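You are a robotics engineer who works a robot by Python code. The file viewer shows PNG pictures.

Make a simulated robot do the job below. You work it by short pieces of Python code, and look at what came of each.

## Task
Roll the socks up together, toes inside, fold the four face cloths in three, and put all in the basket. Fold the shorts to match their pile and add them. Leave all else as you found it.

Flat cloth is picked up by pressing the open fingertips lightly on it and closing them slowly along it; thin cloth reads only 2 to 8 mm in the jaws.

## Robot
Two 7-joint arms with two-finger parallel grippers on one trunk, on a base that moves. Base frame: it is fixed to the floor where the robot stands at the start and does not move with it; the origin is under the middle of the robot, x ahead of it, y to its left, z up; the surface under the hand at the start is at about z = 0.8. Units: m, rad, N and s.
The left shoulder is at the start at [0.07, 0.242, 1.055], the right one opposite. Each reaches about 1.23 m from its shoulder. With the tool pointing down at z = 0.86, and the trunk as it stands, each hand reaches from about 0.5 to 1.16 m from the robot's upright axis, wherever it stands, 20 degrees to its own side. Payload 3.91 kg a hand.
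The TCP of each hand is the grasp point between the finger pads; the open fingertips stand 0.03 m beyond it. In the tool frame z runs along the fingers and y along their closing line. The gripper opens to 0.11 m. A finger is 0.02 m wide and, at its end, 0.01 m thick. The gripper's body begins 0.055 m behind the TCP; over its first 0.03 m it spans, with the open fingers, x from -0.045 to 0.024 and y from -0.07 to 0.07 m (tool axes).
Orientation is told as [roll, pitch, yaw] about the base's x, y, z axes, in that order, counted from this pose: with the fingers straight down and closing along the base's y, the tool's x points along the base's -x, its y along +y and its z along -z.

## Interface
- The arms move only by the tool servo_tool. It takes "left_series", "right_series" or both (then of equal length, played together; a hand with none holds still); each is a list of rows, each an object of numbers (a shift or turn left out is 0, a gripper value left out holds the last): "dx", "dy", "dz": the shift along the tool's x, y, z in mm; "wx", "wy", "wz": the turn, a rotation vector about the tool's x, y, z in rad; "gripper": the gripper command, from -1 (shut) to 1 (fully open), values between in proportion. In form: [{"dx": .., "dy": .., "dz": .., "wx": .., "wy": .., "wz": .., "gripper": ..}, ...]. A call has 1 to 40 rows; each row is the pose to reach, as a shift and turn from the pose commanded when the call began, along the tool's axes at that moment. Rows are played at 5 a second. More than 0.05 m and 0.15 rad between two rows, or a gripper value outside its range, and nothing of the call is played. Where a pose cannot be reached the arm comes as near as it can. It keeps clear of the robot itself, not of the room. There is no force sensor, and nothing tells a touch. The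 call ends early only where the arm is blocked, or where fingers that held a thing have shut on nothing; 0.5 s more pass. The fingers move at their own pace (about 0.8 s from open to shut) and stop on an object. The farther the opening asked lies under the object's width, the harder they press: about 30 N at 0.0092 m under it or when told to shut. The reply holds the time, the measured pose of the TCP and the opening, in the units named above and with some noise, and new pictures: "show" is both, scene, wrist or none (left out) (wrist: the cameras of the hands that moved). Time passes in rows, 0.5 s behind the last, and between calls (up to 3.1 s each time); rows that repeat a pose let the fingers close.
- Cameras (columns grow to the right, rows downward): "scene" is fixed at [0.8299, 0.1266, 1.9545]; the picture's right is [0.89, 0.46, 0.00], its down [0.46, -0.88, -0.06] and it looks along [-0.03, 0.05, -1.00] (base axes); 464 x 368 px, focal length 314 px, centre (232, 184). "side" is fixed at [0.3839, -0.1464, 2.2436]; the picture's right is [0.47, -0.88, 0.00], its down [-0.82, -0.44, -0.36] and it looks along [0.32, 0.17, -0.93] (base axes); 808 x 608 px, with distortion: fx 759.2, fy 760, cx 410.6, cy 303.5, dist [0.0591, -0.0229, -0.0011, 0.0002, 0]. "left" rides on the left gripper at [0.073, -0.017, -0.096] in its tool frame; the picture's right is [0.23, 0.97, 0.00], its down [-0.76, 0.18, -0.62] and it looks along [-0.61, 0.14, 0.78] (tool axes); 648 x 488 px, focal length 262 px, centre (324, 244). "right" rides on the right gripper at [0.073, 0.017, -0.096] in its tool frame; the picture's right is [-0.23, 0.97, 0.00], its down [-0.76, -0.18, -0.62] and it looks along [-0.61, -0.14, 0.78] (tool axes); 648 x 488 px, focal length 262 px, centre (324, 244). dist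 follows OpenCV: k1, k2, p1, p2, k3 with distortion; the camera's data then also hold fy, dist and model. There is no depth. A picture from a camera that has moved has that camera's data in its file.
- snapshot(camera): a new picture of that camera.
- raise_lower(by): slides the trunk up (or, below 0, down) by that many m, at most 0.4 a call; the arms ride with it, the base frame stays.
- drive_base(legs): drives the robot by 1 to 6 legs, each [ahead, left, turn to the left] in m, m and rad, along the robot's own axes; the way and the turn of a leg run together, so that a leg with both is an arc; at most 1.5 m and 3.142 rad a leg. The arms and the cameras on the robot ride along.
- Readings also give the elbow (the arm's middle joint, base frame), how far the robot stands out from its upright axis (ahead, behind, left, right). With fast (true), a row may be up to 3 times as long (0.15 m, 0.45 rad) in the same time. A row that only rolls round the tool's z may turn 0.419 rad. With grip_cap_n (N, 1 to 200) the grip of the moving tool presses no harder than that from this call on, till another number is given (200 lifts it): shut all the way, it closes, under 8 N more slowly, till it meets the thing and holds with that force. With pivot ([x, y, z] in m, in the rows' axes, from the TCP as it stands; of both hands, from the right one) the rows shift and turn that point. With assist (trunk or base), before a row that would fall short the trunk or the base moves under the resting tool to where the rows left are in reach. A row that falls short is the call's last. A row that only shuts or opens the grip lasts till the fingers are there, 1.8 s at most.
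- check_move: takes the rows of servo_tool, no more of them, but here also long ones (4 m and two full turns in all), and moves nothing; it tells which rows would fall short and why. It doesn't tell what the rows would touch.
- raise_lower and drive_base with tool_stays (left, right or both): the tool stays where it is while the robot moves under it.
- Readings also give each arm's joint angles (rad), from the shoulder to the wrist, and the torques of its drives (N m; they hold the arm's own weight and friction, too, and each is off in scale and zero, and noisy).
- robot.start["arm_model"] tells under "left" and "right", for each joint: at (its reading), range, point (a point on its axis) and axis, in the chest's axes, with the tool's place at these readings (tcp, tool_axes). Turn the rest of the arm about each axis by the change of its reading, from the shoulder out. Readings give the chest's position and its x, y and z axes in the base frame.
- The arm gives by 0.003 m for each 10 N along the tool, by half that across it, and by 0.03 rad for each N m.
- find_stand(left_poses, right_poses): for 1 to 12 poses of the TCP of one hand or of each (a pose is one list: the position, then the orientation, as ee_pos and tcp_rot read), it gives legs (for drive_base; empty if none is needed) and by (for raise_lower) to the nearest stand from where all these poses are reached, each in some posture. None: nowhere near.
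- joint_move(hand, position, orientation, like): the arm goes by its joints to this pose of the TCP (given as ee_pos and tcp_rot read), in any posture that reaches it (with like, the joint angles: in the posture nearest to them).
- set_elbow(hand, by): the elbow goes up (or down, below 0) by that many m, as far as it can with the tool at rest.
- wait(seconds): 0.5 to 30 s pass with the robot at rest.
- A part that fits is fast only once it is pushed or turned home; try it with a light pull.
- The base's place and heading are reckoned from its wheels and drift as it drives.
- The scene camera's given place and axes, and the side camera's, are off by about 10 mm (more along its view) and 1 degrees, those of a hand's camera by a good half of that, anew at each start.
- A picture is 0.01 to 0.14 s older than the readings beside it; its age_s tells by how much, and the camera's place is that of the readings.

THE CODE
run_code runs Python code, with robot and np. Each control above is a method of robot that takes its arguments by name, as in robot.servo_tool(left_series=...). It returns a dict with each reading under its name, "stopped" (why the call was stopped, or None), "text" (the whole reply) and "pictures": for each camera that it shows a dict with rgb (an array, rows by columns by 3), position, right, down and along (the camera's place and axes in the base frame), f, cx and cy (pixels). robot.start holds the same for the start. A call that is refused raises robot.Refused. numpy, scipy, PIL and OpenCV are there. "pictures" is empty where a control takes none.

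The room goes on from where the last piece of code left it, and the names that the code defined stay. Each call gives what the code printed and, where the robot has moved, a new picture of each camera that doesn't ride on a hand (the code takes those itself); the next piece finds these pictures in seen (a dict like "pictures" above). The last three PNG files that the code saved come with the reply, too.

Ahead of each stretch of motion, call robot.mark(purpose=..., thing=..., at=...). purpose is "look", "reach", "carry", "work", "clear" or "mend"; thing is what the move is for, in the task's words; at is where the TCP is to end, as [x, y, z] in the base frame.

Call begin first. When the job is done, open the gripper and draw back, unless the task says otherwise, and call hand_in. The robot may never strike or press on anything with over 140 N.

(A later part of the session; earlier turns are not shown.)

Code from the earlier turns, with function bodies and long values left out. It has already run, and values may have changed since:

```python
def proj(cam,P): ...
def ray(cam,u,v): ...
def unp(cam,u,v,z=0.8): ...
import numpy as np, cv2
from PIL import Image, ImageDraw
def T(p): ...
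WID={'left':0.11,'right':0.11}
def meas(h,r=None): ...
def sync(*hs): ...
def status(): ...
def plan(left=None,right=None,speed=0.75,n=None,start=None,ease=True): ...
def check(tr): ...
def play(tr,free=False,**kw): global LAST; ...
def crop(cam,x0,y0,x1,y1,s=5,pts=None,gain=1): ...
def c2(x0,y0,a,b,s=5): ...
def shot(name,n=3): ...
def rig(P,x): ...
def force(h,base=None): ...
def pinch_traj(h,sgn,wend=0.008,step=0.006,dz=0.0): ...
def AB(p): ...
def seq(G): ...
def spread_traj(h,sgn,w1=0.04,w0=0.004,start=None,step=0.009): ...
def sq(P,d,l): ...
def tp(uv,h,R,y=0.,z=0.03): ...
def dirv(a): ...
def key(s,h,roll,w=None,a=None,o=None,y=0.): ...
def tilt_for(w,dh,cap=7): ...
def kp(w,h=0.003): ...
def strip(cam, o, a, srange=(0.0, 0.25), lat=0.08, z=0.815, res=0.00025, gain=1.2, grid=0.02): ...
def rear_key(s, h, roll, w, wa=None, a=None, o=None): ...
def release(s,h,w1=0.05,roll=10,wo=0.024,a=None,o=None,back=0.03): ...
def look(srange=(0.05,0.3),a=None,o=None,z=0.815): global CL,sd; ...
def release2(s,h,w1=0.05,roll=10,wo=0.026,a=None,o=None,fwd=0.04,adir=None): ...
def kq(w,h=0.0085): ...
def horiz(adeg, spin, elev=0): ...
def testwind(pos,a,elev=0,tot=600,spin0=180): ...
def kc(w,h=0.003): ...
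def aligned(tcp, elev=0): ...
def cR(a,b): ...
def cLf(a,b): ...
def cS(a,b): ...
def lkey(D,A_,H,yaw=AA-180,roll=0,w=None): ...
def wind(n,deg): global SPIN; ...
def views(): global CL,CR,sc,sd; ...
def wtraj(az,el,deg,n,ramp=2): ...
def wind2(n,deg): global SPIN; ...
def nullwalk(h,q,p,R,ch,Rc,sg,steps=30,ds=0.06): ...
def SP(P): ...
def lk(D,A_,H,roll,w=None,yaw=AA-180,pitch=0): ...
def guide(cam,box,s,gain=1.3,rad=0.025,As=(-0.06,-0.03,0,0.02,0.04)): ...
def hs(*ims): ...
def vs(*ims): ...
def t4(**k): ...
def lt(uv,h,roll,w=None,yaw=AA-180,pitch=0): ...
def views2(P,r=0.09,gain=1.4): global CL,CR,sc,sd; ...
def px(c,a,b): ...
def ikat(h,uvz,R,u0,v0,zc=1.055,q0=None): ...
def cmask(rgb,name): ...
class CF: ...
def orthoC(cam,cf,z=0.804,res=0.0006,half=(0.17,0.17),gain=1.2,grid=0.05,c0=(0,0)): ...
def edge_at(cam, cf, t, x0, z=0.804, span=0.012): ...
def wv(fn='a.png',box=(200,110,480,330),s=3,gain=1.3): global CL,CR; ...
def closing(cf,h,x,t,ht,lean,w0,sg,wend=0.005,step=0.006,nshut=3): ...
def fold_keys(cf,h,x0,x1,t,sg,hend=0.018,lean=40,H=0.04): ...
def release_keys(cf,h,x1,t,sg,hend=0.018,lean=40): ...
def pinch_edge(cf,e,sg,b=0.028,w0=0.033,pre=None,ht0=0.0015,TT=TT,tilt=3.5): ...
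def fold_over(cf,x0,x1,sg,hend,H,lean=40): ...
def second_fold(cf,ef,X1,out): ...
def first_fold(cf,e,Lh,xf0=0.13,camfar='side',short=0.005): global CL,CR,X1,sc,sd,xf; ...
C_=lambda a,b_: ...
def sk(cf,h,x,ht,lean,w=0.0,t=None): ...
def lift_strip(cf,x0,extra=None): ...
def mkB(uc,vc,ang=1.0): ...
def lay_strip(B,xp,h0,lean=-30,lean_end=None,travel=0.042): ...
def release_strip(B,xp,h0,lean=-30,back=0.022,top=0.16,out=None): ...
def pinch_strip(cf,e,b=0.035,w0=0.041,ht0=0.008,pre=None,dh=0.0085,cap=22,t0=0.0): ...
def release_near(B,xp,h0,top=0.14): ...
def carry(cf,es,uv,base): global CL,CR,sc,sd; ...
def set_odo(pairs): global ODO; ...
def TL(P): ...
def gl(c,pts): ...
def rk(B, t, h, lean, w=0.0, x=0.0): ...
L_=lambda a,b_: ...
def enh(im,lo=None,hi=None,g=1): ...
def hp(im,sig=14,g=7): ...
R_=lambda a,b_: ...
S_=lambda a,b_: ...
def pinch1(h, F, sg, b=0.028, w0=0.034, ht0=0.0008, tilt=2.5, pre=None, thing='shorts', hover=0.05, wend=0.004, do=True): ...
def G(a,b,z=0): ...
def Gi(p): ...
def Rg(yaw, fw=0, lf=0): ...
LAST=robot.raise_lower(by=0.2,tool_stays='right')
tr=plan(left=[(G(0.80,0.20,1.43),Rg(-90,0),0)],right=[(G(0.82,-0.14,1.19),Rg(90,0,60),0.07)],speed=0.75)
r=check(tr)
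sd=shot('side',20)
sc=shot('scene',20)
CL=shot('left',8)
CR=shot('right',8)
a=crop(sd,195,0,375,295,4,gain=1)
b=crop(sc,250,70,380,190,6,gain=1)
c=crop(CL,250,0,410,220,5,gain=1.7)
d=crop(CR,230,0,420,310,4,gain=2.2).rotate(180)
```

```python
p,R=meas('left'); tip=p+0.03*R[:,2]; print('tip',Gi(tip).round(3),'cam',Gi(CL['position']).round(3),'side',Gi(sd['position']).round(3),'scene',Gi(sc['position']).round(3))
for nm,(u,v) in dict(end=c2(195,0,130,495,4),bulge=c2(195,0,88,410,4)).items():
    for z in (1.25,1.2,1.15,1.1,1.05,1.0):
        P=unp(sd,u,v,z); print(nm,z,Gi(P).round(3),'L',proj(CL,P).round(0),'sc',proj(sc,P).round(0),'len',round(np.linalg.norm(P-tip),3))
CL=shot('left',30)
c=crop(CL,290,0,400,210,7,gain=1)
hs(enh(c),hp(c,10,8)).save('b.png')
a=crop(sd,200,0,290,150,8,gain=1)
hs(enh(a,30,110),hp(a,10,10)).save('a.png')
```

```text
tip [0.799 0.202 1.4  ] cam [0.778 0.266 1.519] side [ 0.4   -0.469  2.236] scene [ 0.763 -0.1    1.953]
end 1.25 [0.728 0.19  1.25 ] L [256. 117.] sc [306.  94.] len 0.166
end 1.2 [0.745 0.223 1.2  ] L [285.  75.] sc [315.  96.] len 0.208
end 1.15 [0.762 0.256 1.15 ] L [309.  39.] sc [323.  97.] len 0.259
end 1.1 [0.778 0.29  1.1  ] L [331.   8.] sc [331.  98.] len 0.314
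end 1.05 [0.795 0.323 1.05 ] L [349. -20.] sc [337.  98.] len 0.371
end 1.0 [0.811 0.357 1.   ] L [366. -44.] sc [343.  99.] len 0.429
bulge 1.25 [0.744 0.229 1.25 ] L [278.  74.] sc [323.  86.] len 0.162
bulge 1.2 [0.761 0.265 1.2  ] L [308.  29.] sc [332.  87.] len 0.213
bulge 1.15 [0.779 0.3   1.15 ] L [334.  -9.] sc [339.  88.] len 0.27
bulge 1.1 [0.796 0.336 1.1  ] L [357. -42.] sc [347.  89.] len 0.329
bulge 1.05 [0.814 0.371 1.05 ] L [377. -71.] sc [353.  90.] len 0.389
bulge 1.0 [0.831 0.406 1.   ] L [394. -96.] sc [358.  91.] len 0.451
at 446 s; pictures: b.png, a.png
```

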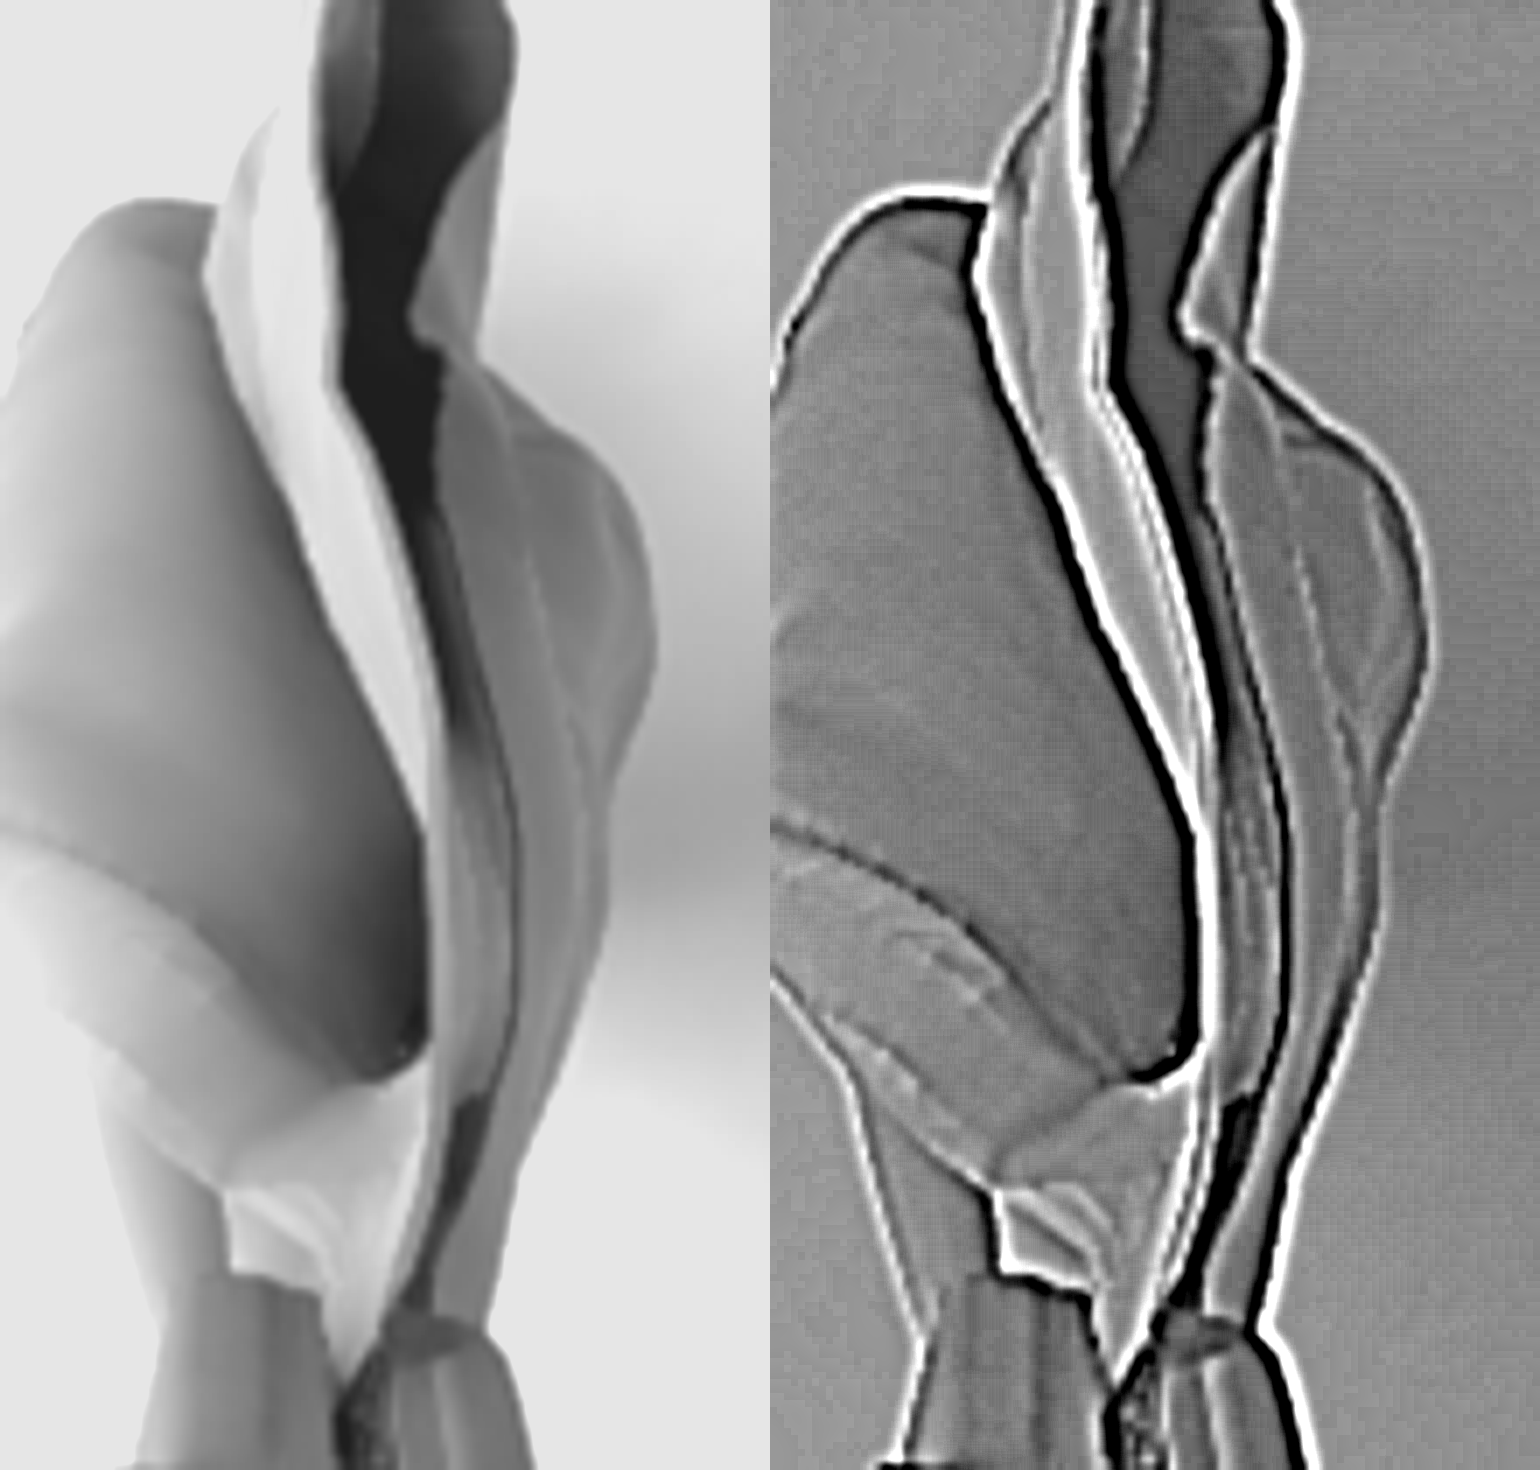

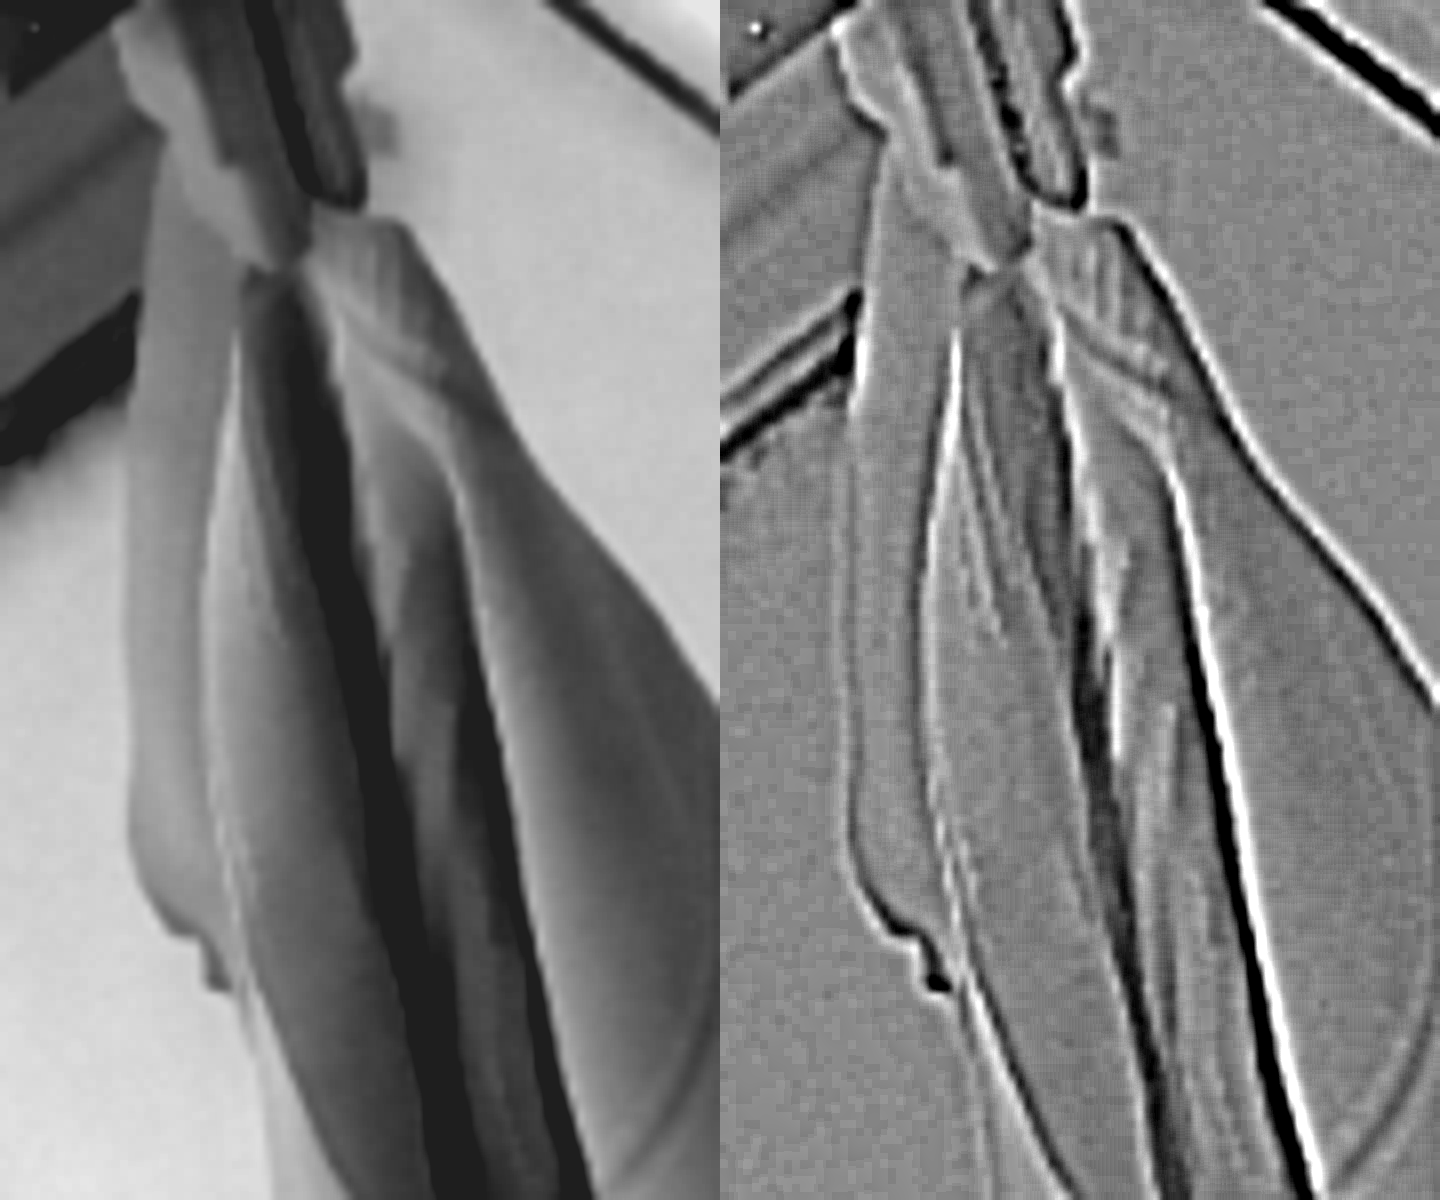

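```python
print([ (np.round(j['range'],2)) for j in robot.start['arm_model']['right']['joints']] if 'joints' in robot.start['arm_model']['right'] else robot.start['arm_model']['right'].keys())
tr=plan(left=[(G(0.80,0.205,1.48),Rg(-50),0),(G(0.80,0.21,1.48),Rg(20),0),(G(0.80,0.215,1.48),Rg(88),0)],speed=0.9)
print(len(tr['left'])); r=check(tr)
q=np.array(LAST['left_joint angles'])
for k in tr['left'][::4]+[tr['left'][-1]]:
    q,e,el=ikat('left',T(k[0]),k[1],0.0,0.43,1.255,q0=q); print(np.round(q,2),np.round(e,4),el.round(2))
```

```text
dict_keys(['at', 'range', 'point', 'axis', 'slides', 'tcp', 'tool_axes'])
24
every row is in reach
[ 2.13  0.56 -1.73  1.44  2.03 -1.78 -0.67] 0.0 [0.48 0.93 1.51]
[ 2.19  0.54 -1.78  1.39  2.08 -1.78 -0.28] 0.0 [0.47 0.92 1.53]
[ 2.25  0.52 -1.87  1.37  2.13 -1.76  0.25] 0.0 [0.45 0.91 1.56]
[ 2.31  0.51 -1.97  1.37  2.2  -1.71  0.85] 0.0 [0.44 0.9  1.58]
[ 2.37  0.48 -2.08  1.37  2.27 -1.66  1.41] 0.0 [0.43 0.89 1.6 ]
[ 2.43  0.46 -2.18  1.37  2.33 -1.61  1.87] 0.0 [0.41 0.88 1.62]
[ 2.46  0.44 -2.23  1.37  2.37 -1.59  2.13] 0.0 [0.4  0.88 1.63]
at 446 s; pictures: scene, side
```

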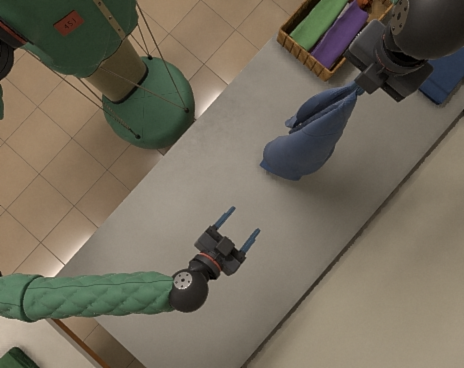

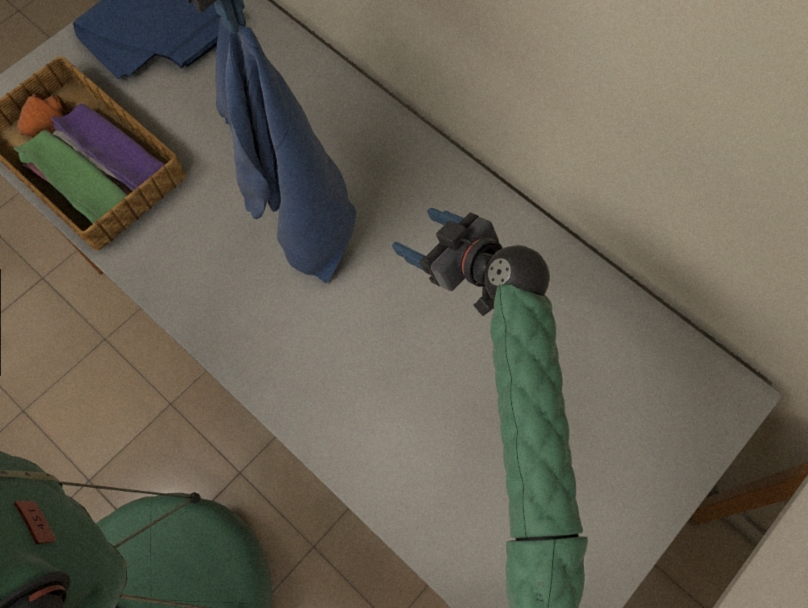

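```python
robot.mark(purpose='mend',thing='shorts',at=G(0.80,0.18,1.48).tolist())
tr=plan(left=[(G(0.80,0.195,1.48),Rg(-50),0),(G(0.80,0.19,1.48),Rg(20),0),(G(0.80,0.18,1.48),Rg(88),0)],speed=0.9)
play(tr); status(); print(LAST['left_elbow'])
CL=shot('left',3);CR=shot('right',3)
hs(Image.fromarray(CL['rgb']),Image.fromarray(CR['rgb'])).save('b.png')
print(robot.start['arm_model']['right']['range'])
```

```text
left T [0.811 0.555 1.48 ] err mm [ 0.1  1.8 -0.1] rot err [-0.002  0.001 -0.003] w 0.0027 q [ 2.46  0.52 -2.15  1.44  2.3  -1.63  2.25]
right T [0.808 0.235 1.191] err mm [-0.1  1.8  1.1] rot err [ 0.001  0.002 -0.001] w 0.07 q [ 1.52  0.89 -1.43  1.7   2.36 -0.96 -0.99]
clock 452.1 stopped None chest [0.012 0.431 1.255]
[0.623, 0.763, 1.619]
[[-1.15192, 2.96706], [-0.40143, 2.56563], [-2.56563, 2.56563], [0.03491, 2.51327], [-2.86234, 2.86234], [-2.00713, 2.00713], [-3.00197, 3.00197]]
at 453 s; pictures: scene, side, b.png
```

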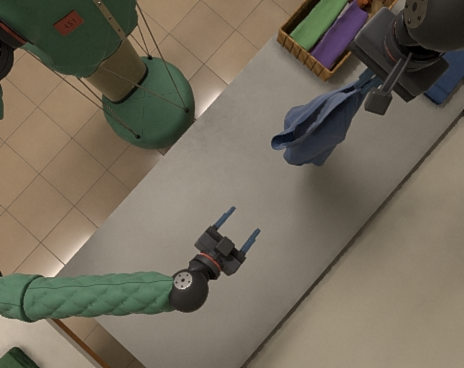

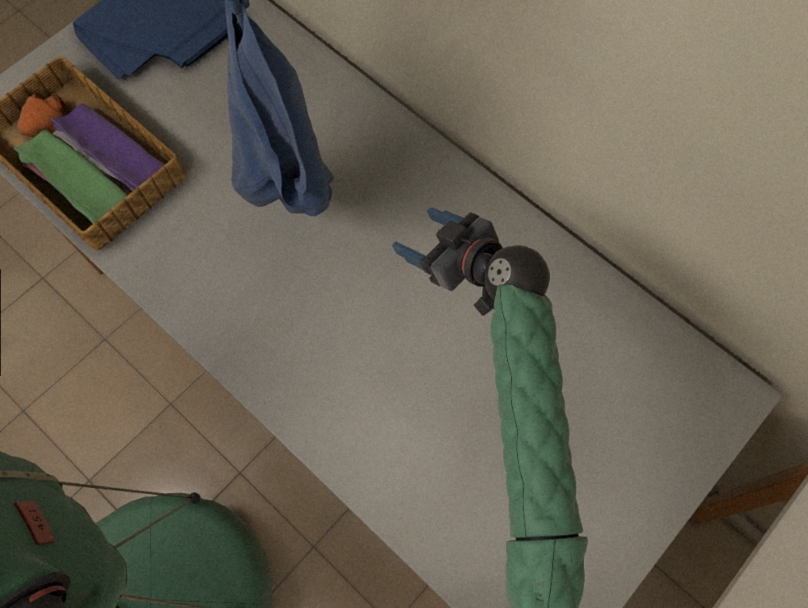

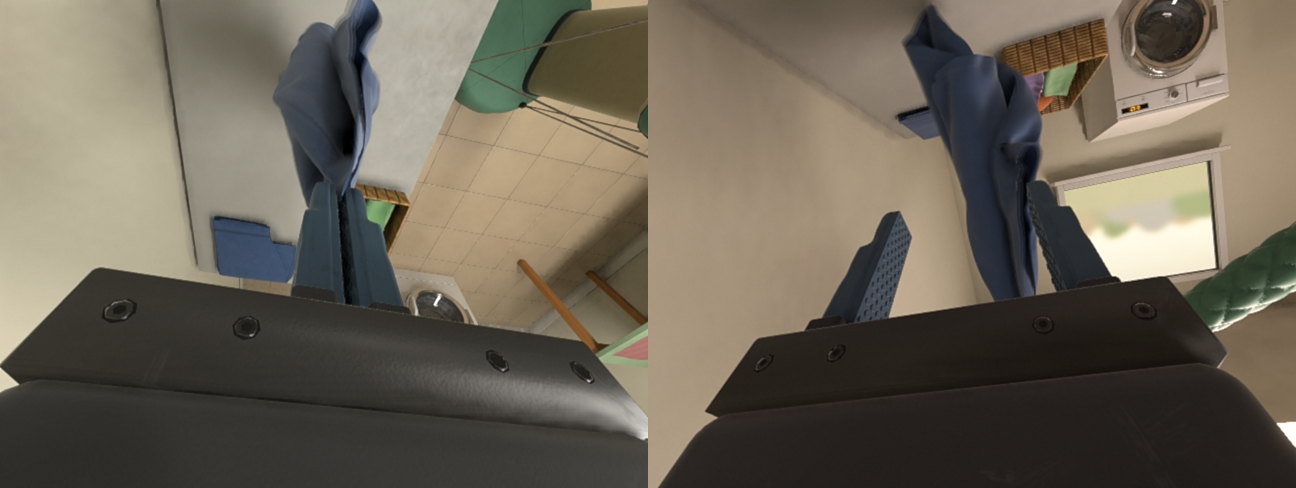

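```python
CL=shot('left',8);CR=shot('right',8); sd=shot('side',12); sc=shot('scene',12); print(CR.keys(), LAST['clock'])
a=crop(sd,215,0,345,225,5,gain=1); b=crop(sc,260,70,380,180,7,gain=1)
hs(enh(a),enh(b)).save('a.png')
c=crop(CL,265,0,395,200,5,gain=1.7)
hs(c,enh(crop(CL,265,0,395,200,5))).save('b.png')
d=crop(CR,245,0,410,310,4,gain=2.4).rotate(180); hs(d,enh(crop(CR,245,0,410,310,4,gain=1)).rotate(180)).save('c.png')
```

```text
dict_keys(['position', 'right', 'down', 'along', 'f', 'cx', 'cy', 'age_s', 'rgb', 'name', 'tcp']) 452.1
at 458 s; pictures: a.png, b.png, c.png
```

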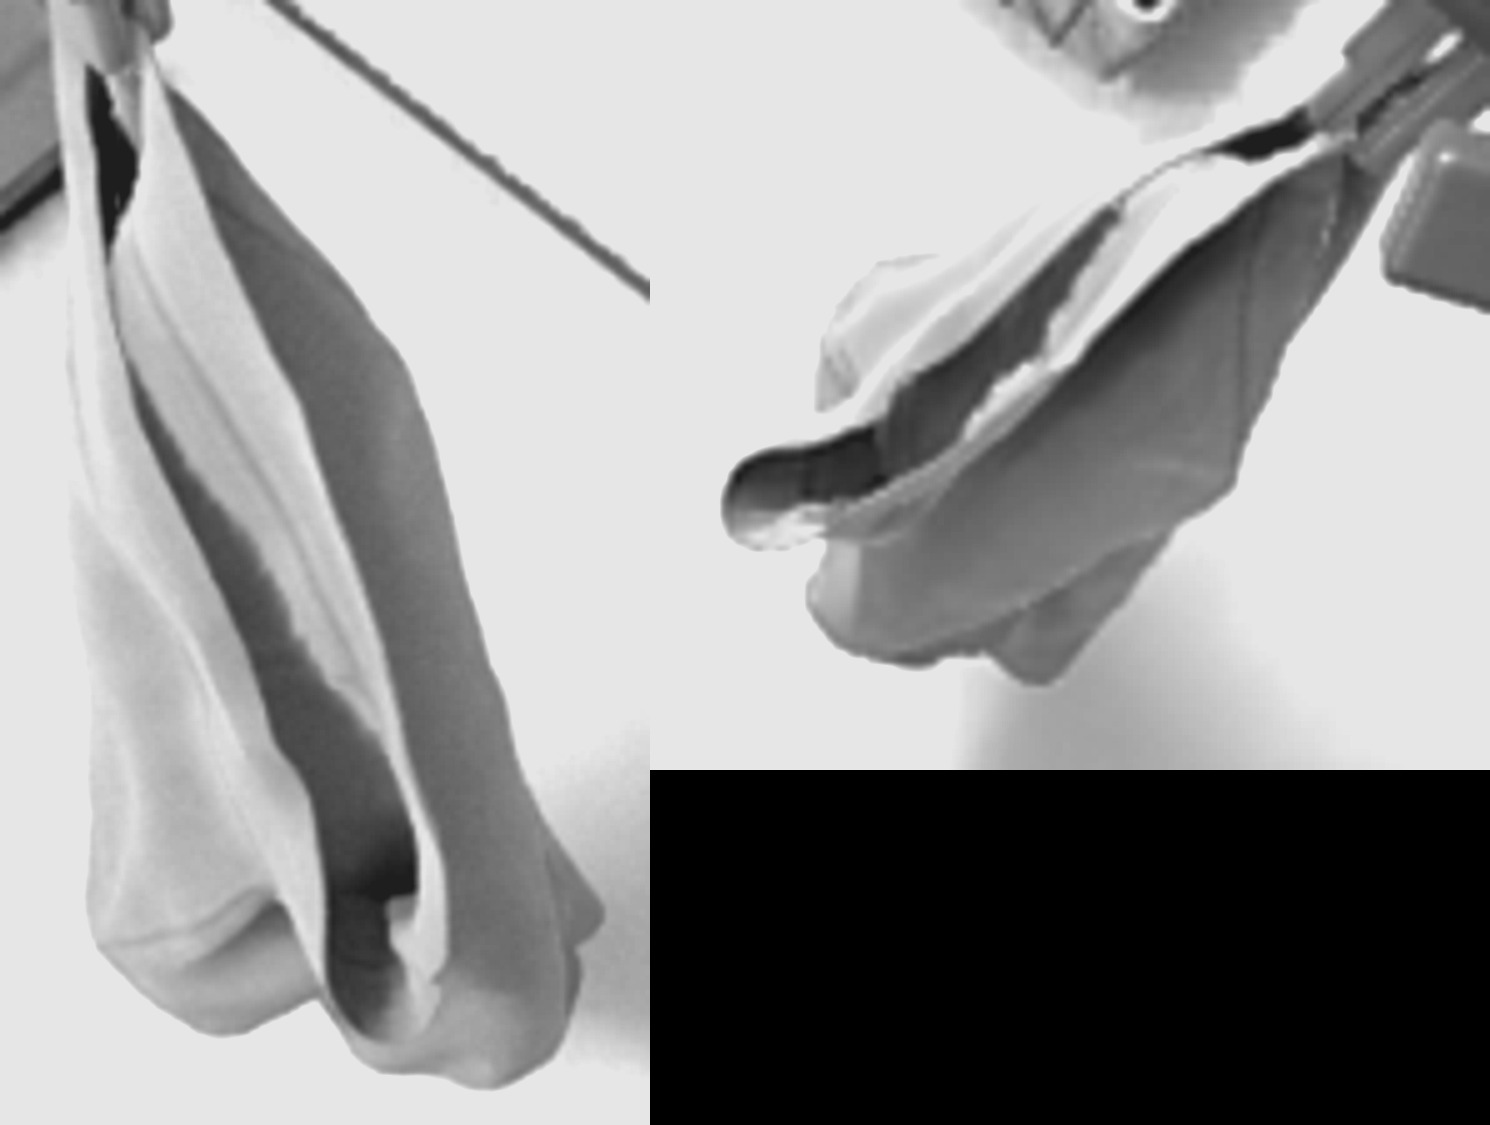

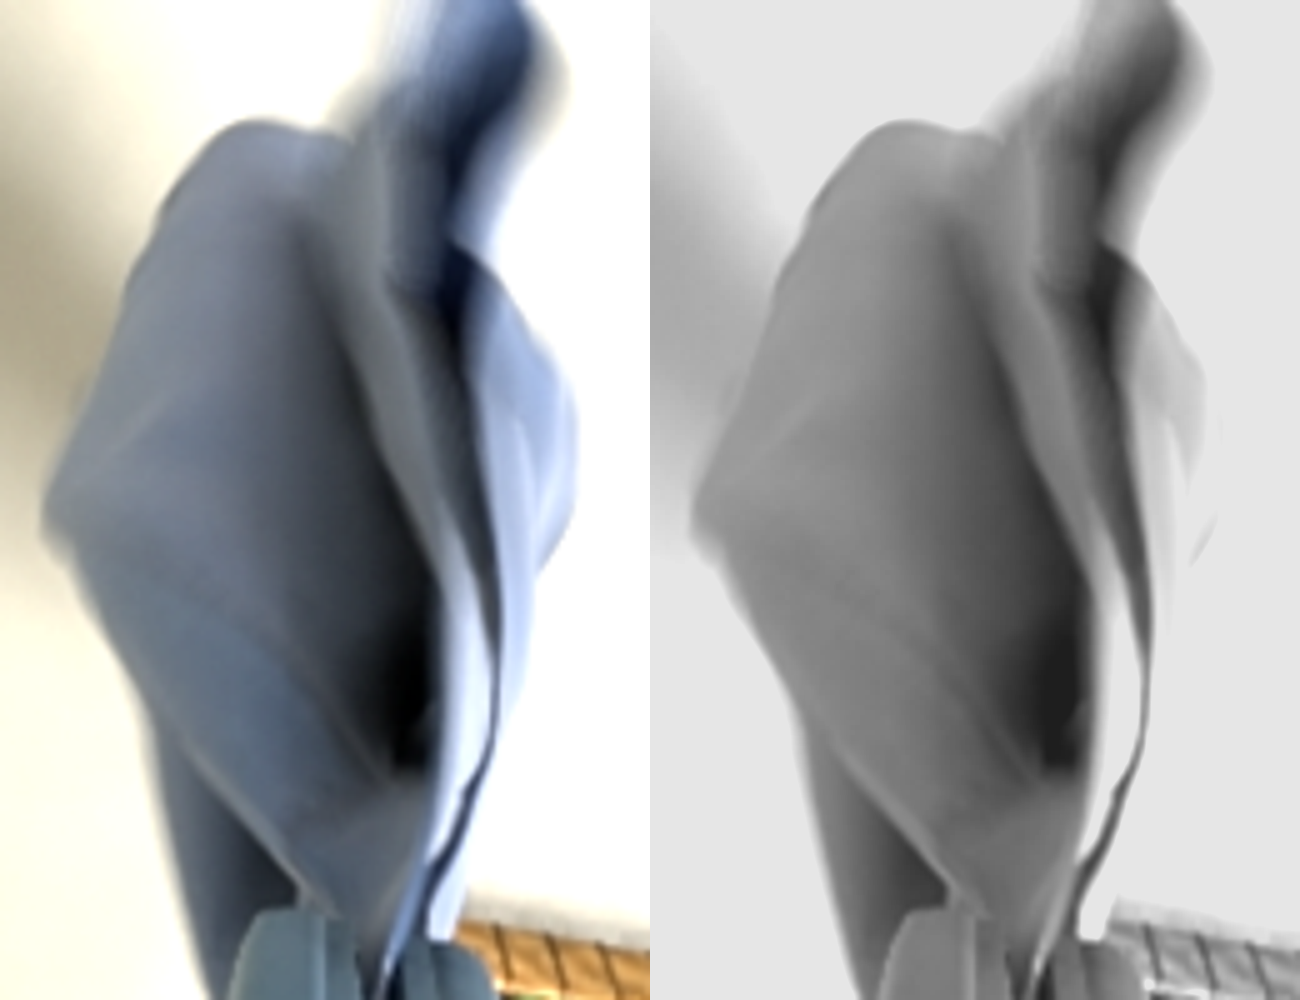

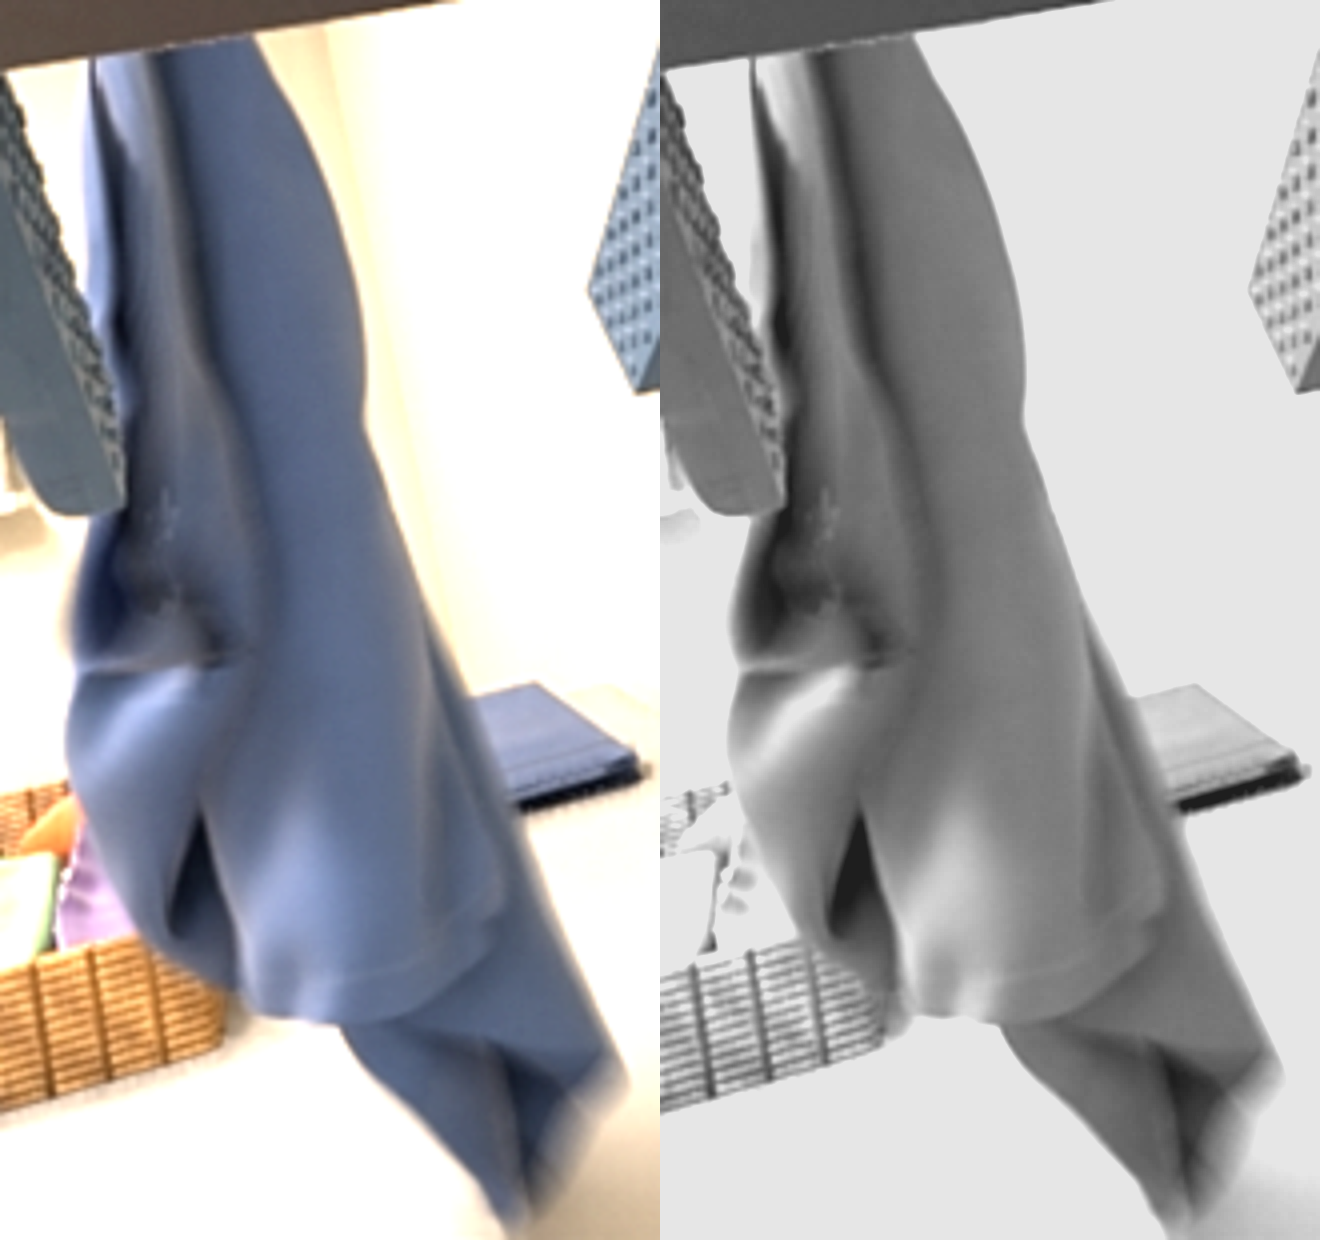

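```python
CL=shot('left',6);CR=shot('right',6); sd=shot('side',16); sc=shot('scene',10)
a=crop(sd,225,100,345,225,7,gain=1)
hs(enh(a),hp(a,8,12)).save('a.png')
c=crop(CL,305,0,395,120,8,gain=1)
hs(enh(c),hp(c,8,10)).save('b.png')
d=crop(CR,310,70,410,220,8,gain=1).rotate(180); hs(enh(d),hp(d,10,10)).save('c.png')
```

```text
at 458 s; pictures: a.png, b.png, c.png
```

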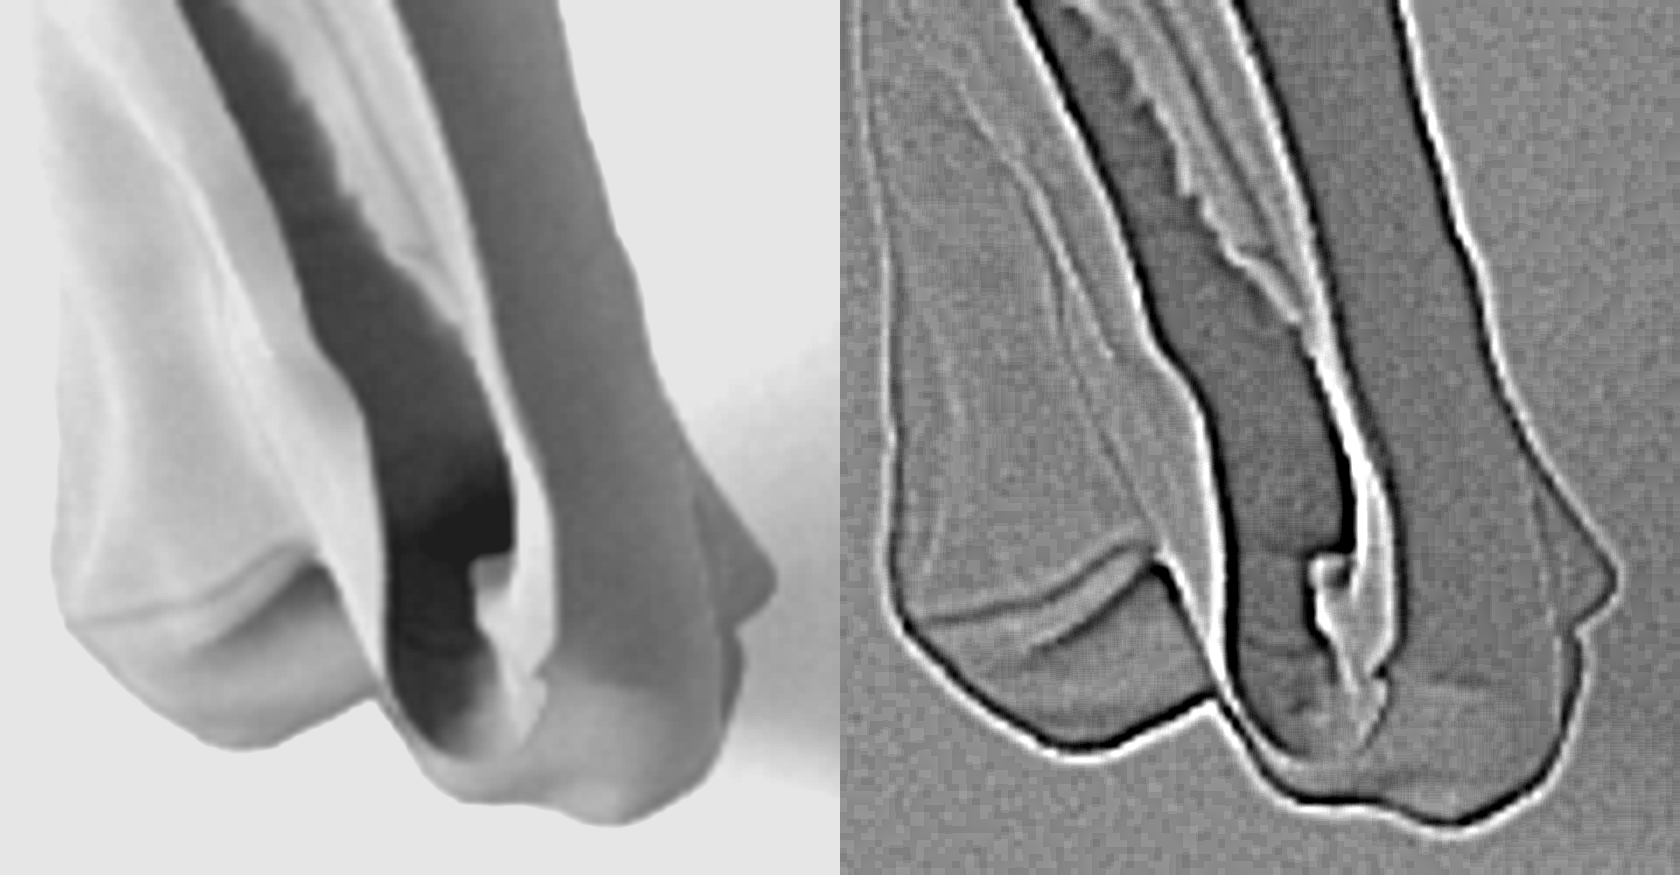

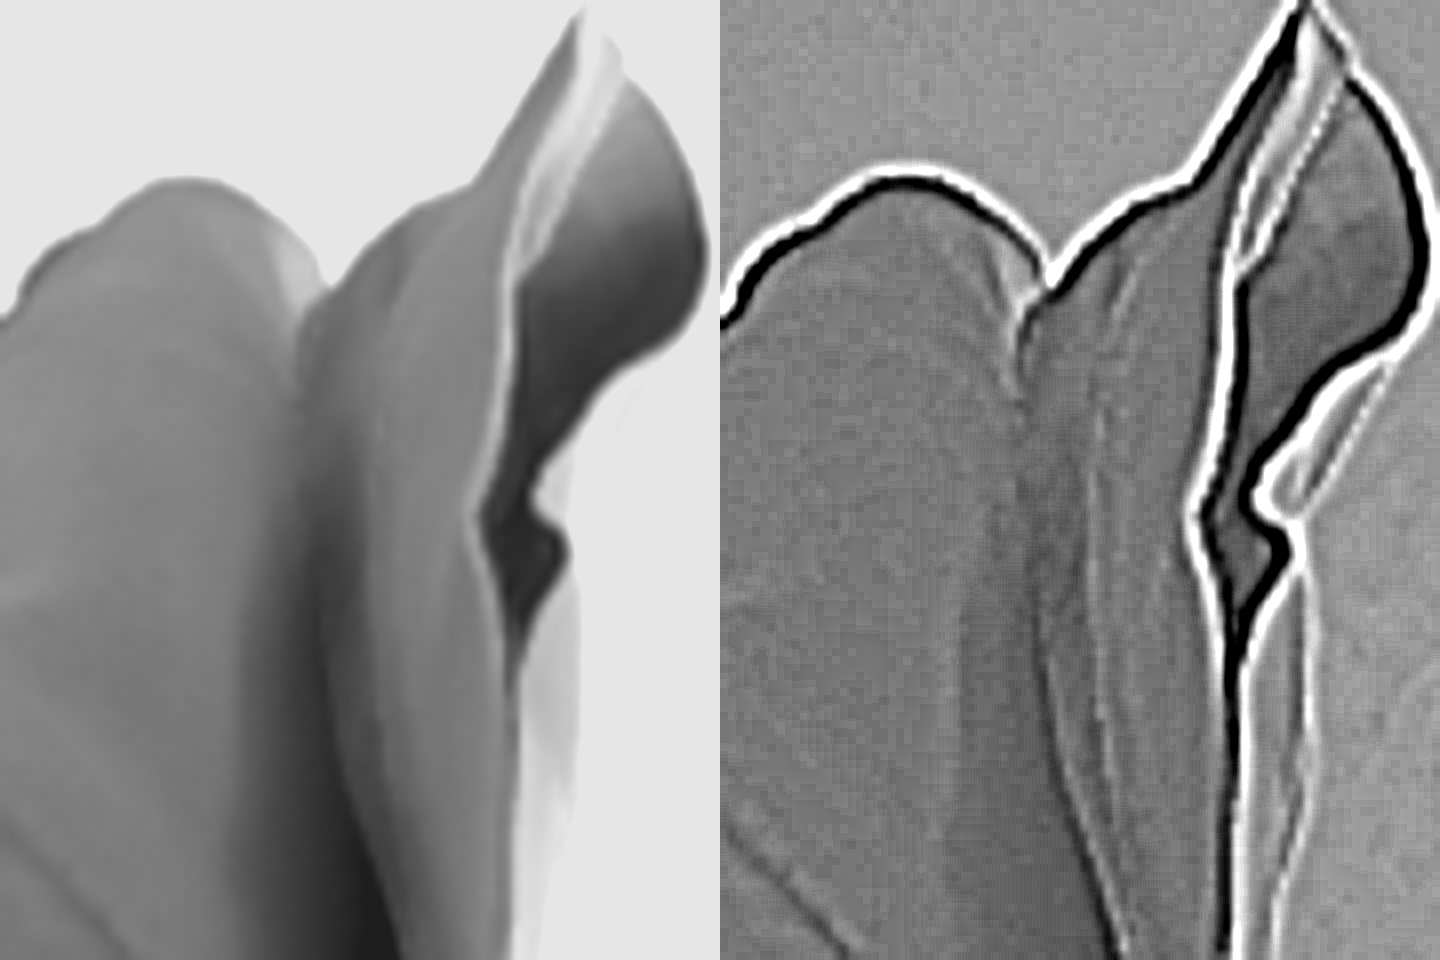

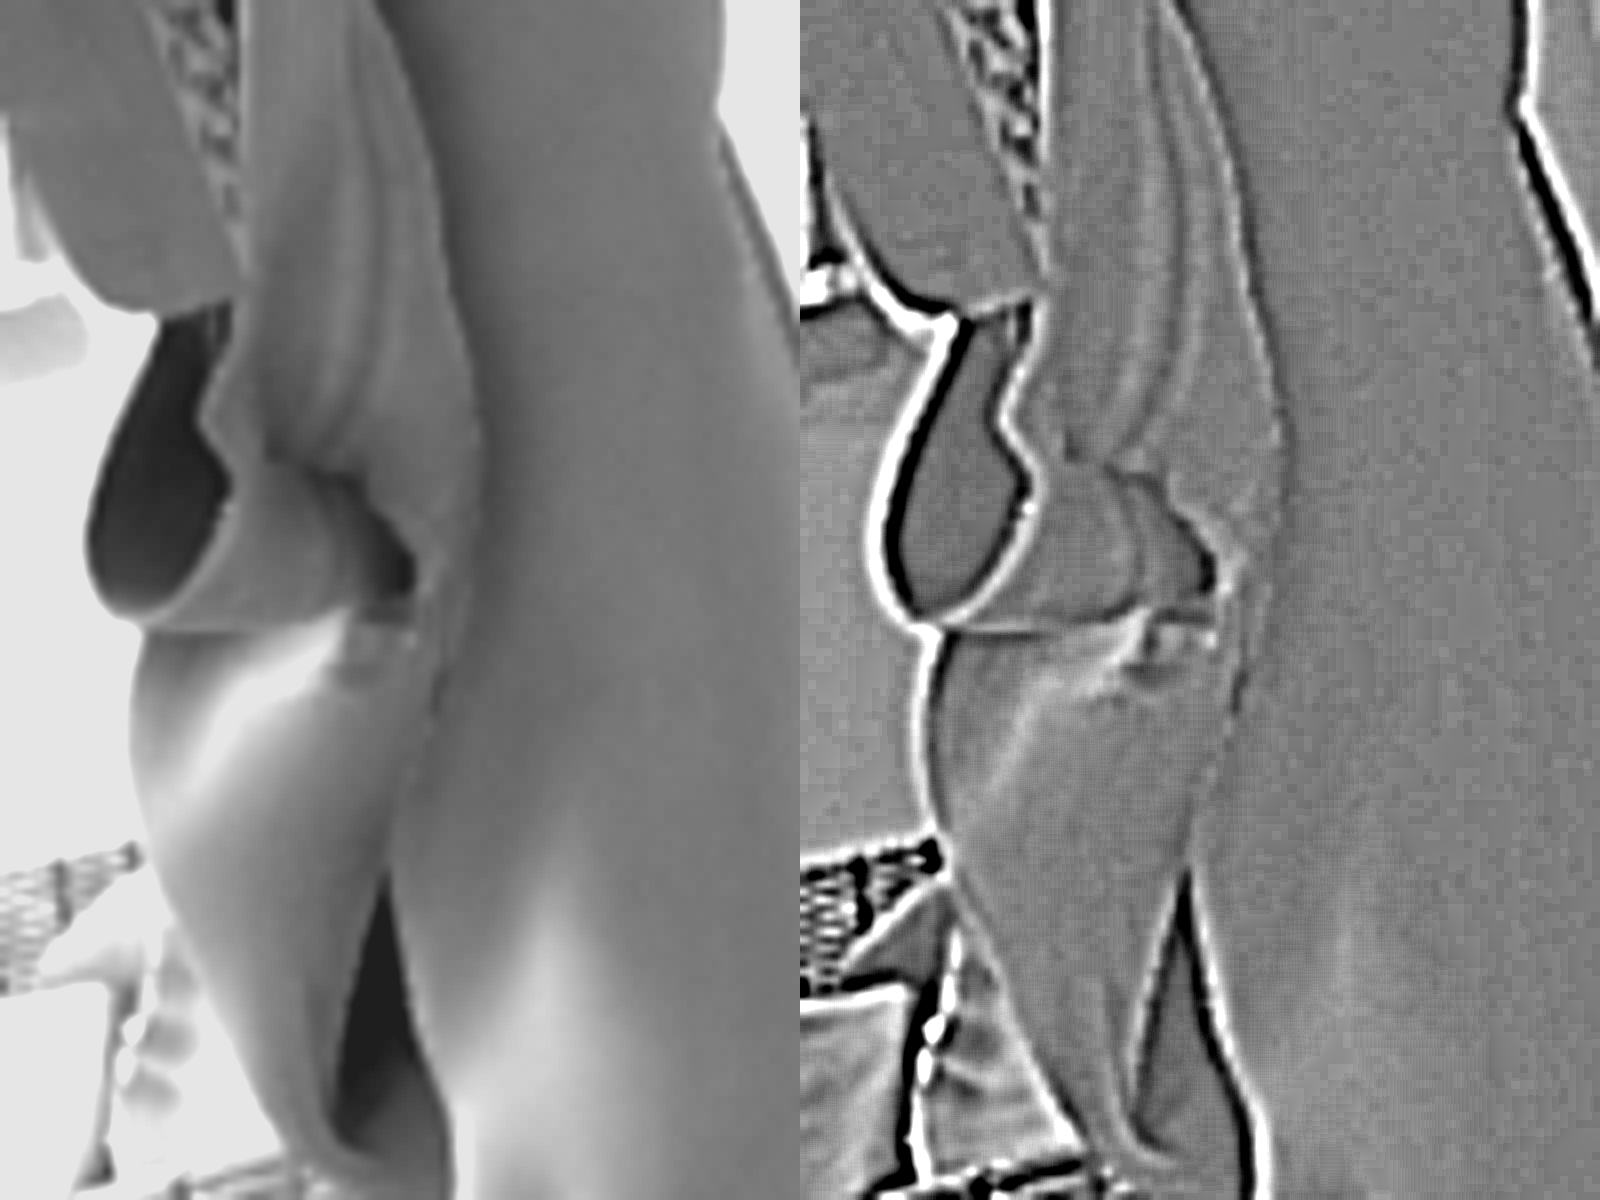

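```python
def rr(x,y): return (410-x/8-0.5,220-y/8-0.5)
edgeR=[rr(*p) for p in [(160,320),(130,390),(100,460),(87,540),(100,595),(140,620),(190,590),(225,520),(228,480),(200,415),(225,350)]]
edgeS=np.array([c2(225,100,x,y,7) for x,y in [(240,150),(290,270),(320,350),(365,410),(385,520),(386,620),(392,690),(420,740),(460,762),(500,745),(522,710),(515,680),(500,650),(478,610),(476,565),(510,552),(512,480),(480,380)]])
edgeL=np.array([c2(305,0,x,y,8) for x,y in [(520,680),(565,560),(535,500),(560,430),(620,370),(690,320),(708,250),(690,170),(660,110),(625,70),(595,10),(570,90),(530,180),(510,280),(500,420),(480,515),(505,620)]])
def dpoly(p,poly):
    a=poly[:-1];b=poly[1:];t=np.clip(((p-a)*(b-a)).sum(1)/((b-a)**2).sum(1),0,1); return np.linalg.norm(a+t[:,None]*(b-a)-p,axis=1).min()
for u,v in edgeR:
    d=ray(CR,u,v); ts=np.arange(0.2,0.42,0.001); Ps=CR['position']+ts[:,None]*d
    e1=np.array([dpoly(proj(sd,P),edgeS) for P in Ps]); e2=np.array([dpoly(proj(CL,P),edgeL) for P in Ps])
    i=np.argmin(e1**2+e2**2); print((round(u),round(v)),Gi(Ps[i]).round(3),'t',ts[i].round(3),e1[i].round(1),e2[i].round(1),proj(sd,Ps[i]).round(1),proj(CL,Ps[i]).round(1),proj(sc,Ps[i]).round(1))
print(Gi(CR['position']),Gi(meas('left')[0]))
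```

```text
(390, 180) [0.745 0.114 1.155] t 0.376 0.1 0.5 [279.5 177.7] [381.6  45.4] [283.4 132.9]
(393, 171) [0.739 0.111 1.145] t 0.374 0.3 0.2 [279.3 184.6] [385.9  42.7] [280.1 133.2]
(397, 162) [0.733 0.107 1.136] t 0.372 0.6 0.3 [279.4 191.4] [389.9  39.8] [276.8 133.6]
(399, 152) [0.73  0.104 1.124] t 0.371 0.2 0.2 [280.3 197.4] [391.6  37.3] [274.5 134.6]
(397, 145) [0.73  0.106 1.115] t 0.375 1.0 0.7 [280.  199.2] [389.5  39.6] [274.7 134.6]
(392, 142) [0.734 0.112 1.108] t 0.381 0.4 0.3 [280.1 197.3] [384.1  43.9] [277.  134.6]
(386, 146) [0.748 0.079 1.117] t 0.345 0.3 0.1 [299.2 201.1] [383.8   9.7] [273.3 146.4]
(381, 154) [0.748 0.127 1.119] t 0.392 0.8 1.7 [278.8 183.4] [372.   55.1] [285.2 133. ]
(381, 160) [0.75  0.127 1.125] t 0.391 0.7 2.2 [278.8 180.7] [371.5  55.2] [286.1 132.8]
(384, 168) [0.748 0.122 1.137] t 0.385 0.7 0.4 [278.8 179.4] [375.4  51.8] [285.1 132.7]
(381, 176) [0.754 0.127 1.147] t 0.388 0.9 2.2 [278.4 172.6] [371.4  55.5] [288.5 132. ]
[ 0.799 -0.257  1.177] [0.8   0.182 1.48 ]
at 458 s; pictures: none, as the robot has not moved
```

```python
CL2=shot('left',3);CR2=shot('right',3); sd2=shot('side',4)
for a_,b_ in ((CL,CL2),(CR,CR2),(sd,sd2)): print(np.abs(a_['rgb'].astype(float)-b_['rgb']).mean(2)[:230,220:410].max())
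for u,v in edgeR:
    d=ray(CR,u,v); ts=np.arange(0.28,0.40,0.001); Ps=CR['position']+ts[:,None]*d
    e1=np.array([dpoly(proj(sd,P),edgeS) for P in Ps]); e2=np.array([dpoly(proj(CL,P),edgeL) for P in Ps]); e=np.hypot(e1,e2)
    ii=[i for i in range(1,len(e)-1) if e[i]<e[i-1] and e[i]<=e[i+1] and e[i]<8]
    print((round(u),round(v)),[(Gi(Ps[i]).round(3).tolist(),round(e1[i],1),round(e2[i],1)) for i in ii])
def drawrays(cam,box,s,rays,gain=2):
    im=crop(cam,*box,s,gain=gain); d=ImageDraw.Draw(im)
    for k,(o,dd) in enumerate(rays):
        q=np.array([proj(cam,o+t*dd) for t in np.arange(0.3,0.401,0.02)]); q=(q+0.5-np.array(box[:2]))*s
        d.line([tuple(x) for x in q],fill=[(255,0,0),(0,255,0),(255,255,0),(255,0,255)][k%4])
        for x in q: d.ellipse([x[0]-2,x[1]-2,x[0]+2,x[1]+2],outline=(255,255,255))
    return im
rays=[(CR['position'],ray(CR,*edgeR[i])) for i in (0,3,5,8)]
hs(drawrays(sd,(255,140,335,230),8,rays),drawrays(sc,(255,115,315,165),14,rays)).save('a.png')
drawrays(CL,(335,0,415,90),10,rays).save('b.png')
```

```text
5.0
10.333333333333334
6.0
(390, 180) [([0.749, 0.086, 1.157], np.float64(0.9), np.float64(1.1)), ([0.745, 0.114, 1.155], np.float64(0.1), np.float64(0.5))]
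(393, 171) [([0.743, 0.085, 1.147], np.float64(3.0), np.float64(1.6)), ([0.739, 0.111, 1.145], np.float64(0.3), np.float64(0.2))]
(397, 162) [([0.733, 0.107, 1.136], np.float64(0.6), np.float64(0.3))]
(399, 152) [([0.73, 0.104, 1.124], np.float64(0.2), np.float64(0.2))]
(397, 145) [([0.73, 0.104, 1.115], np.float64(0.4), np.float64(1.4)), ([0.73, 0.106, 1.115], np.float64(1.0), np.float64(0.7))]
(392, 142) [([0.74, 0.081, 1.114], np.float64(1.6), np.float64(1.5)), ([0.734, 0.112, 1.108], np.float64(0.4), np.float64(0.3))]
(386, 146) [([0.748, 0.079, 1.117], np.float64(0.3), np.float64(0.1)), ([0.742, 0.121, 1.11], np.float64(0.5), np.float64(0.2))]
(381, 154) [([0.755, 0.079, 1.126], np.float64(3.4), np.float64(2.5)), ([0.754, 0.082, 1.126], np.float64(2.4), np.float64(3.5)), ([0.748, 0.127, 1.119], np.float64(0.8), np.float64(1.7))]
(381, 160) [([0.756, 0.078, 1.132], np.float64(4.8), np.float64(1.9)), ([0.756, 0.084, 1.131], np.float64(3.0), np.float64(3.4)), ([0.75, 0.127, 1.125], np.float64(0.7), np.float64(2.2))]
(384, 168) [([0.754, 0.081, 1.142], np.float64(3.3), np.float64(1.0)), ([0.748, 0.122, 1.137], np.float64(0.7), np.float64(0.4))]
(381, 176) [([0.758, 0.091, 1.15], np.float64(2.8), np.float64(5.0)), ([0.754, 0.127, 1.147], np.float64(0.9), np.float64(2.2))]
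at 458 s; pictures: a.png, b.png
```

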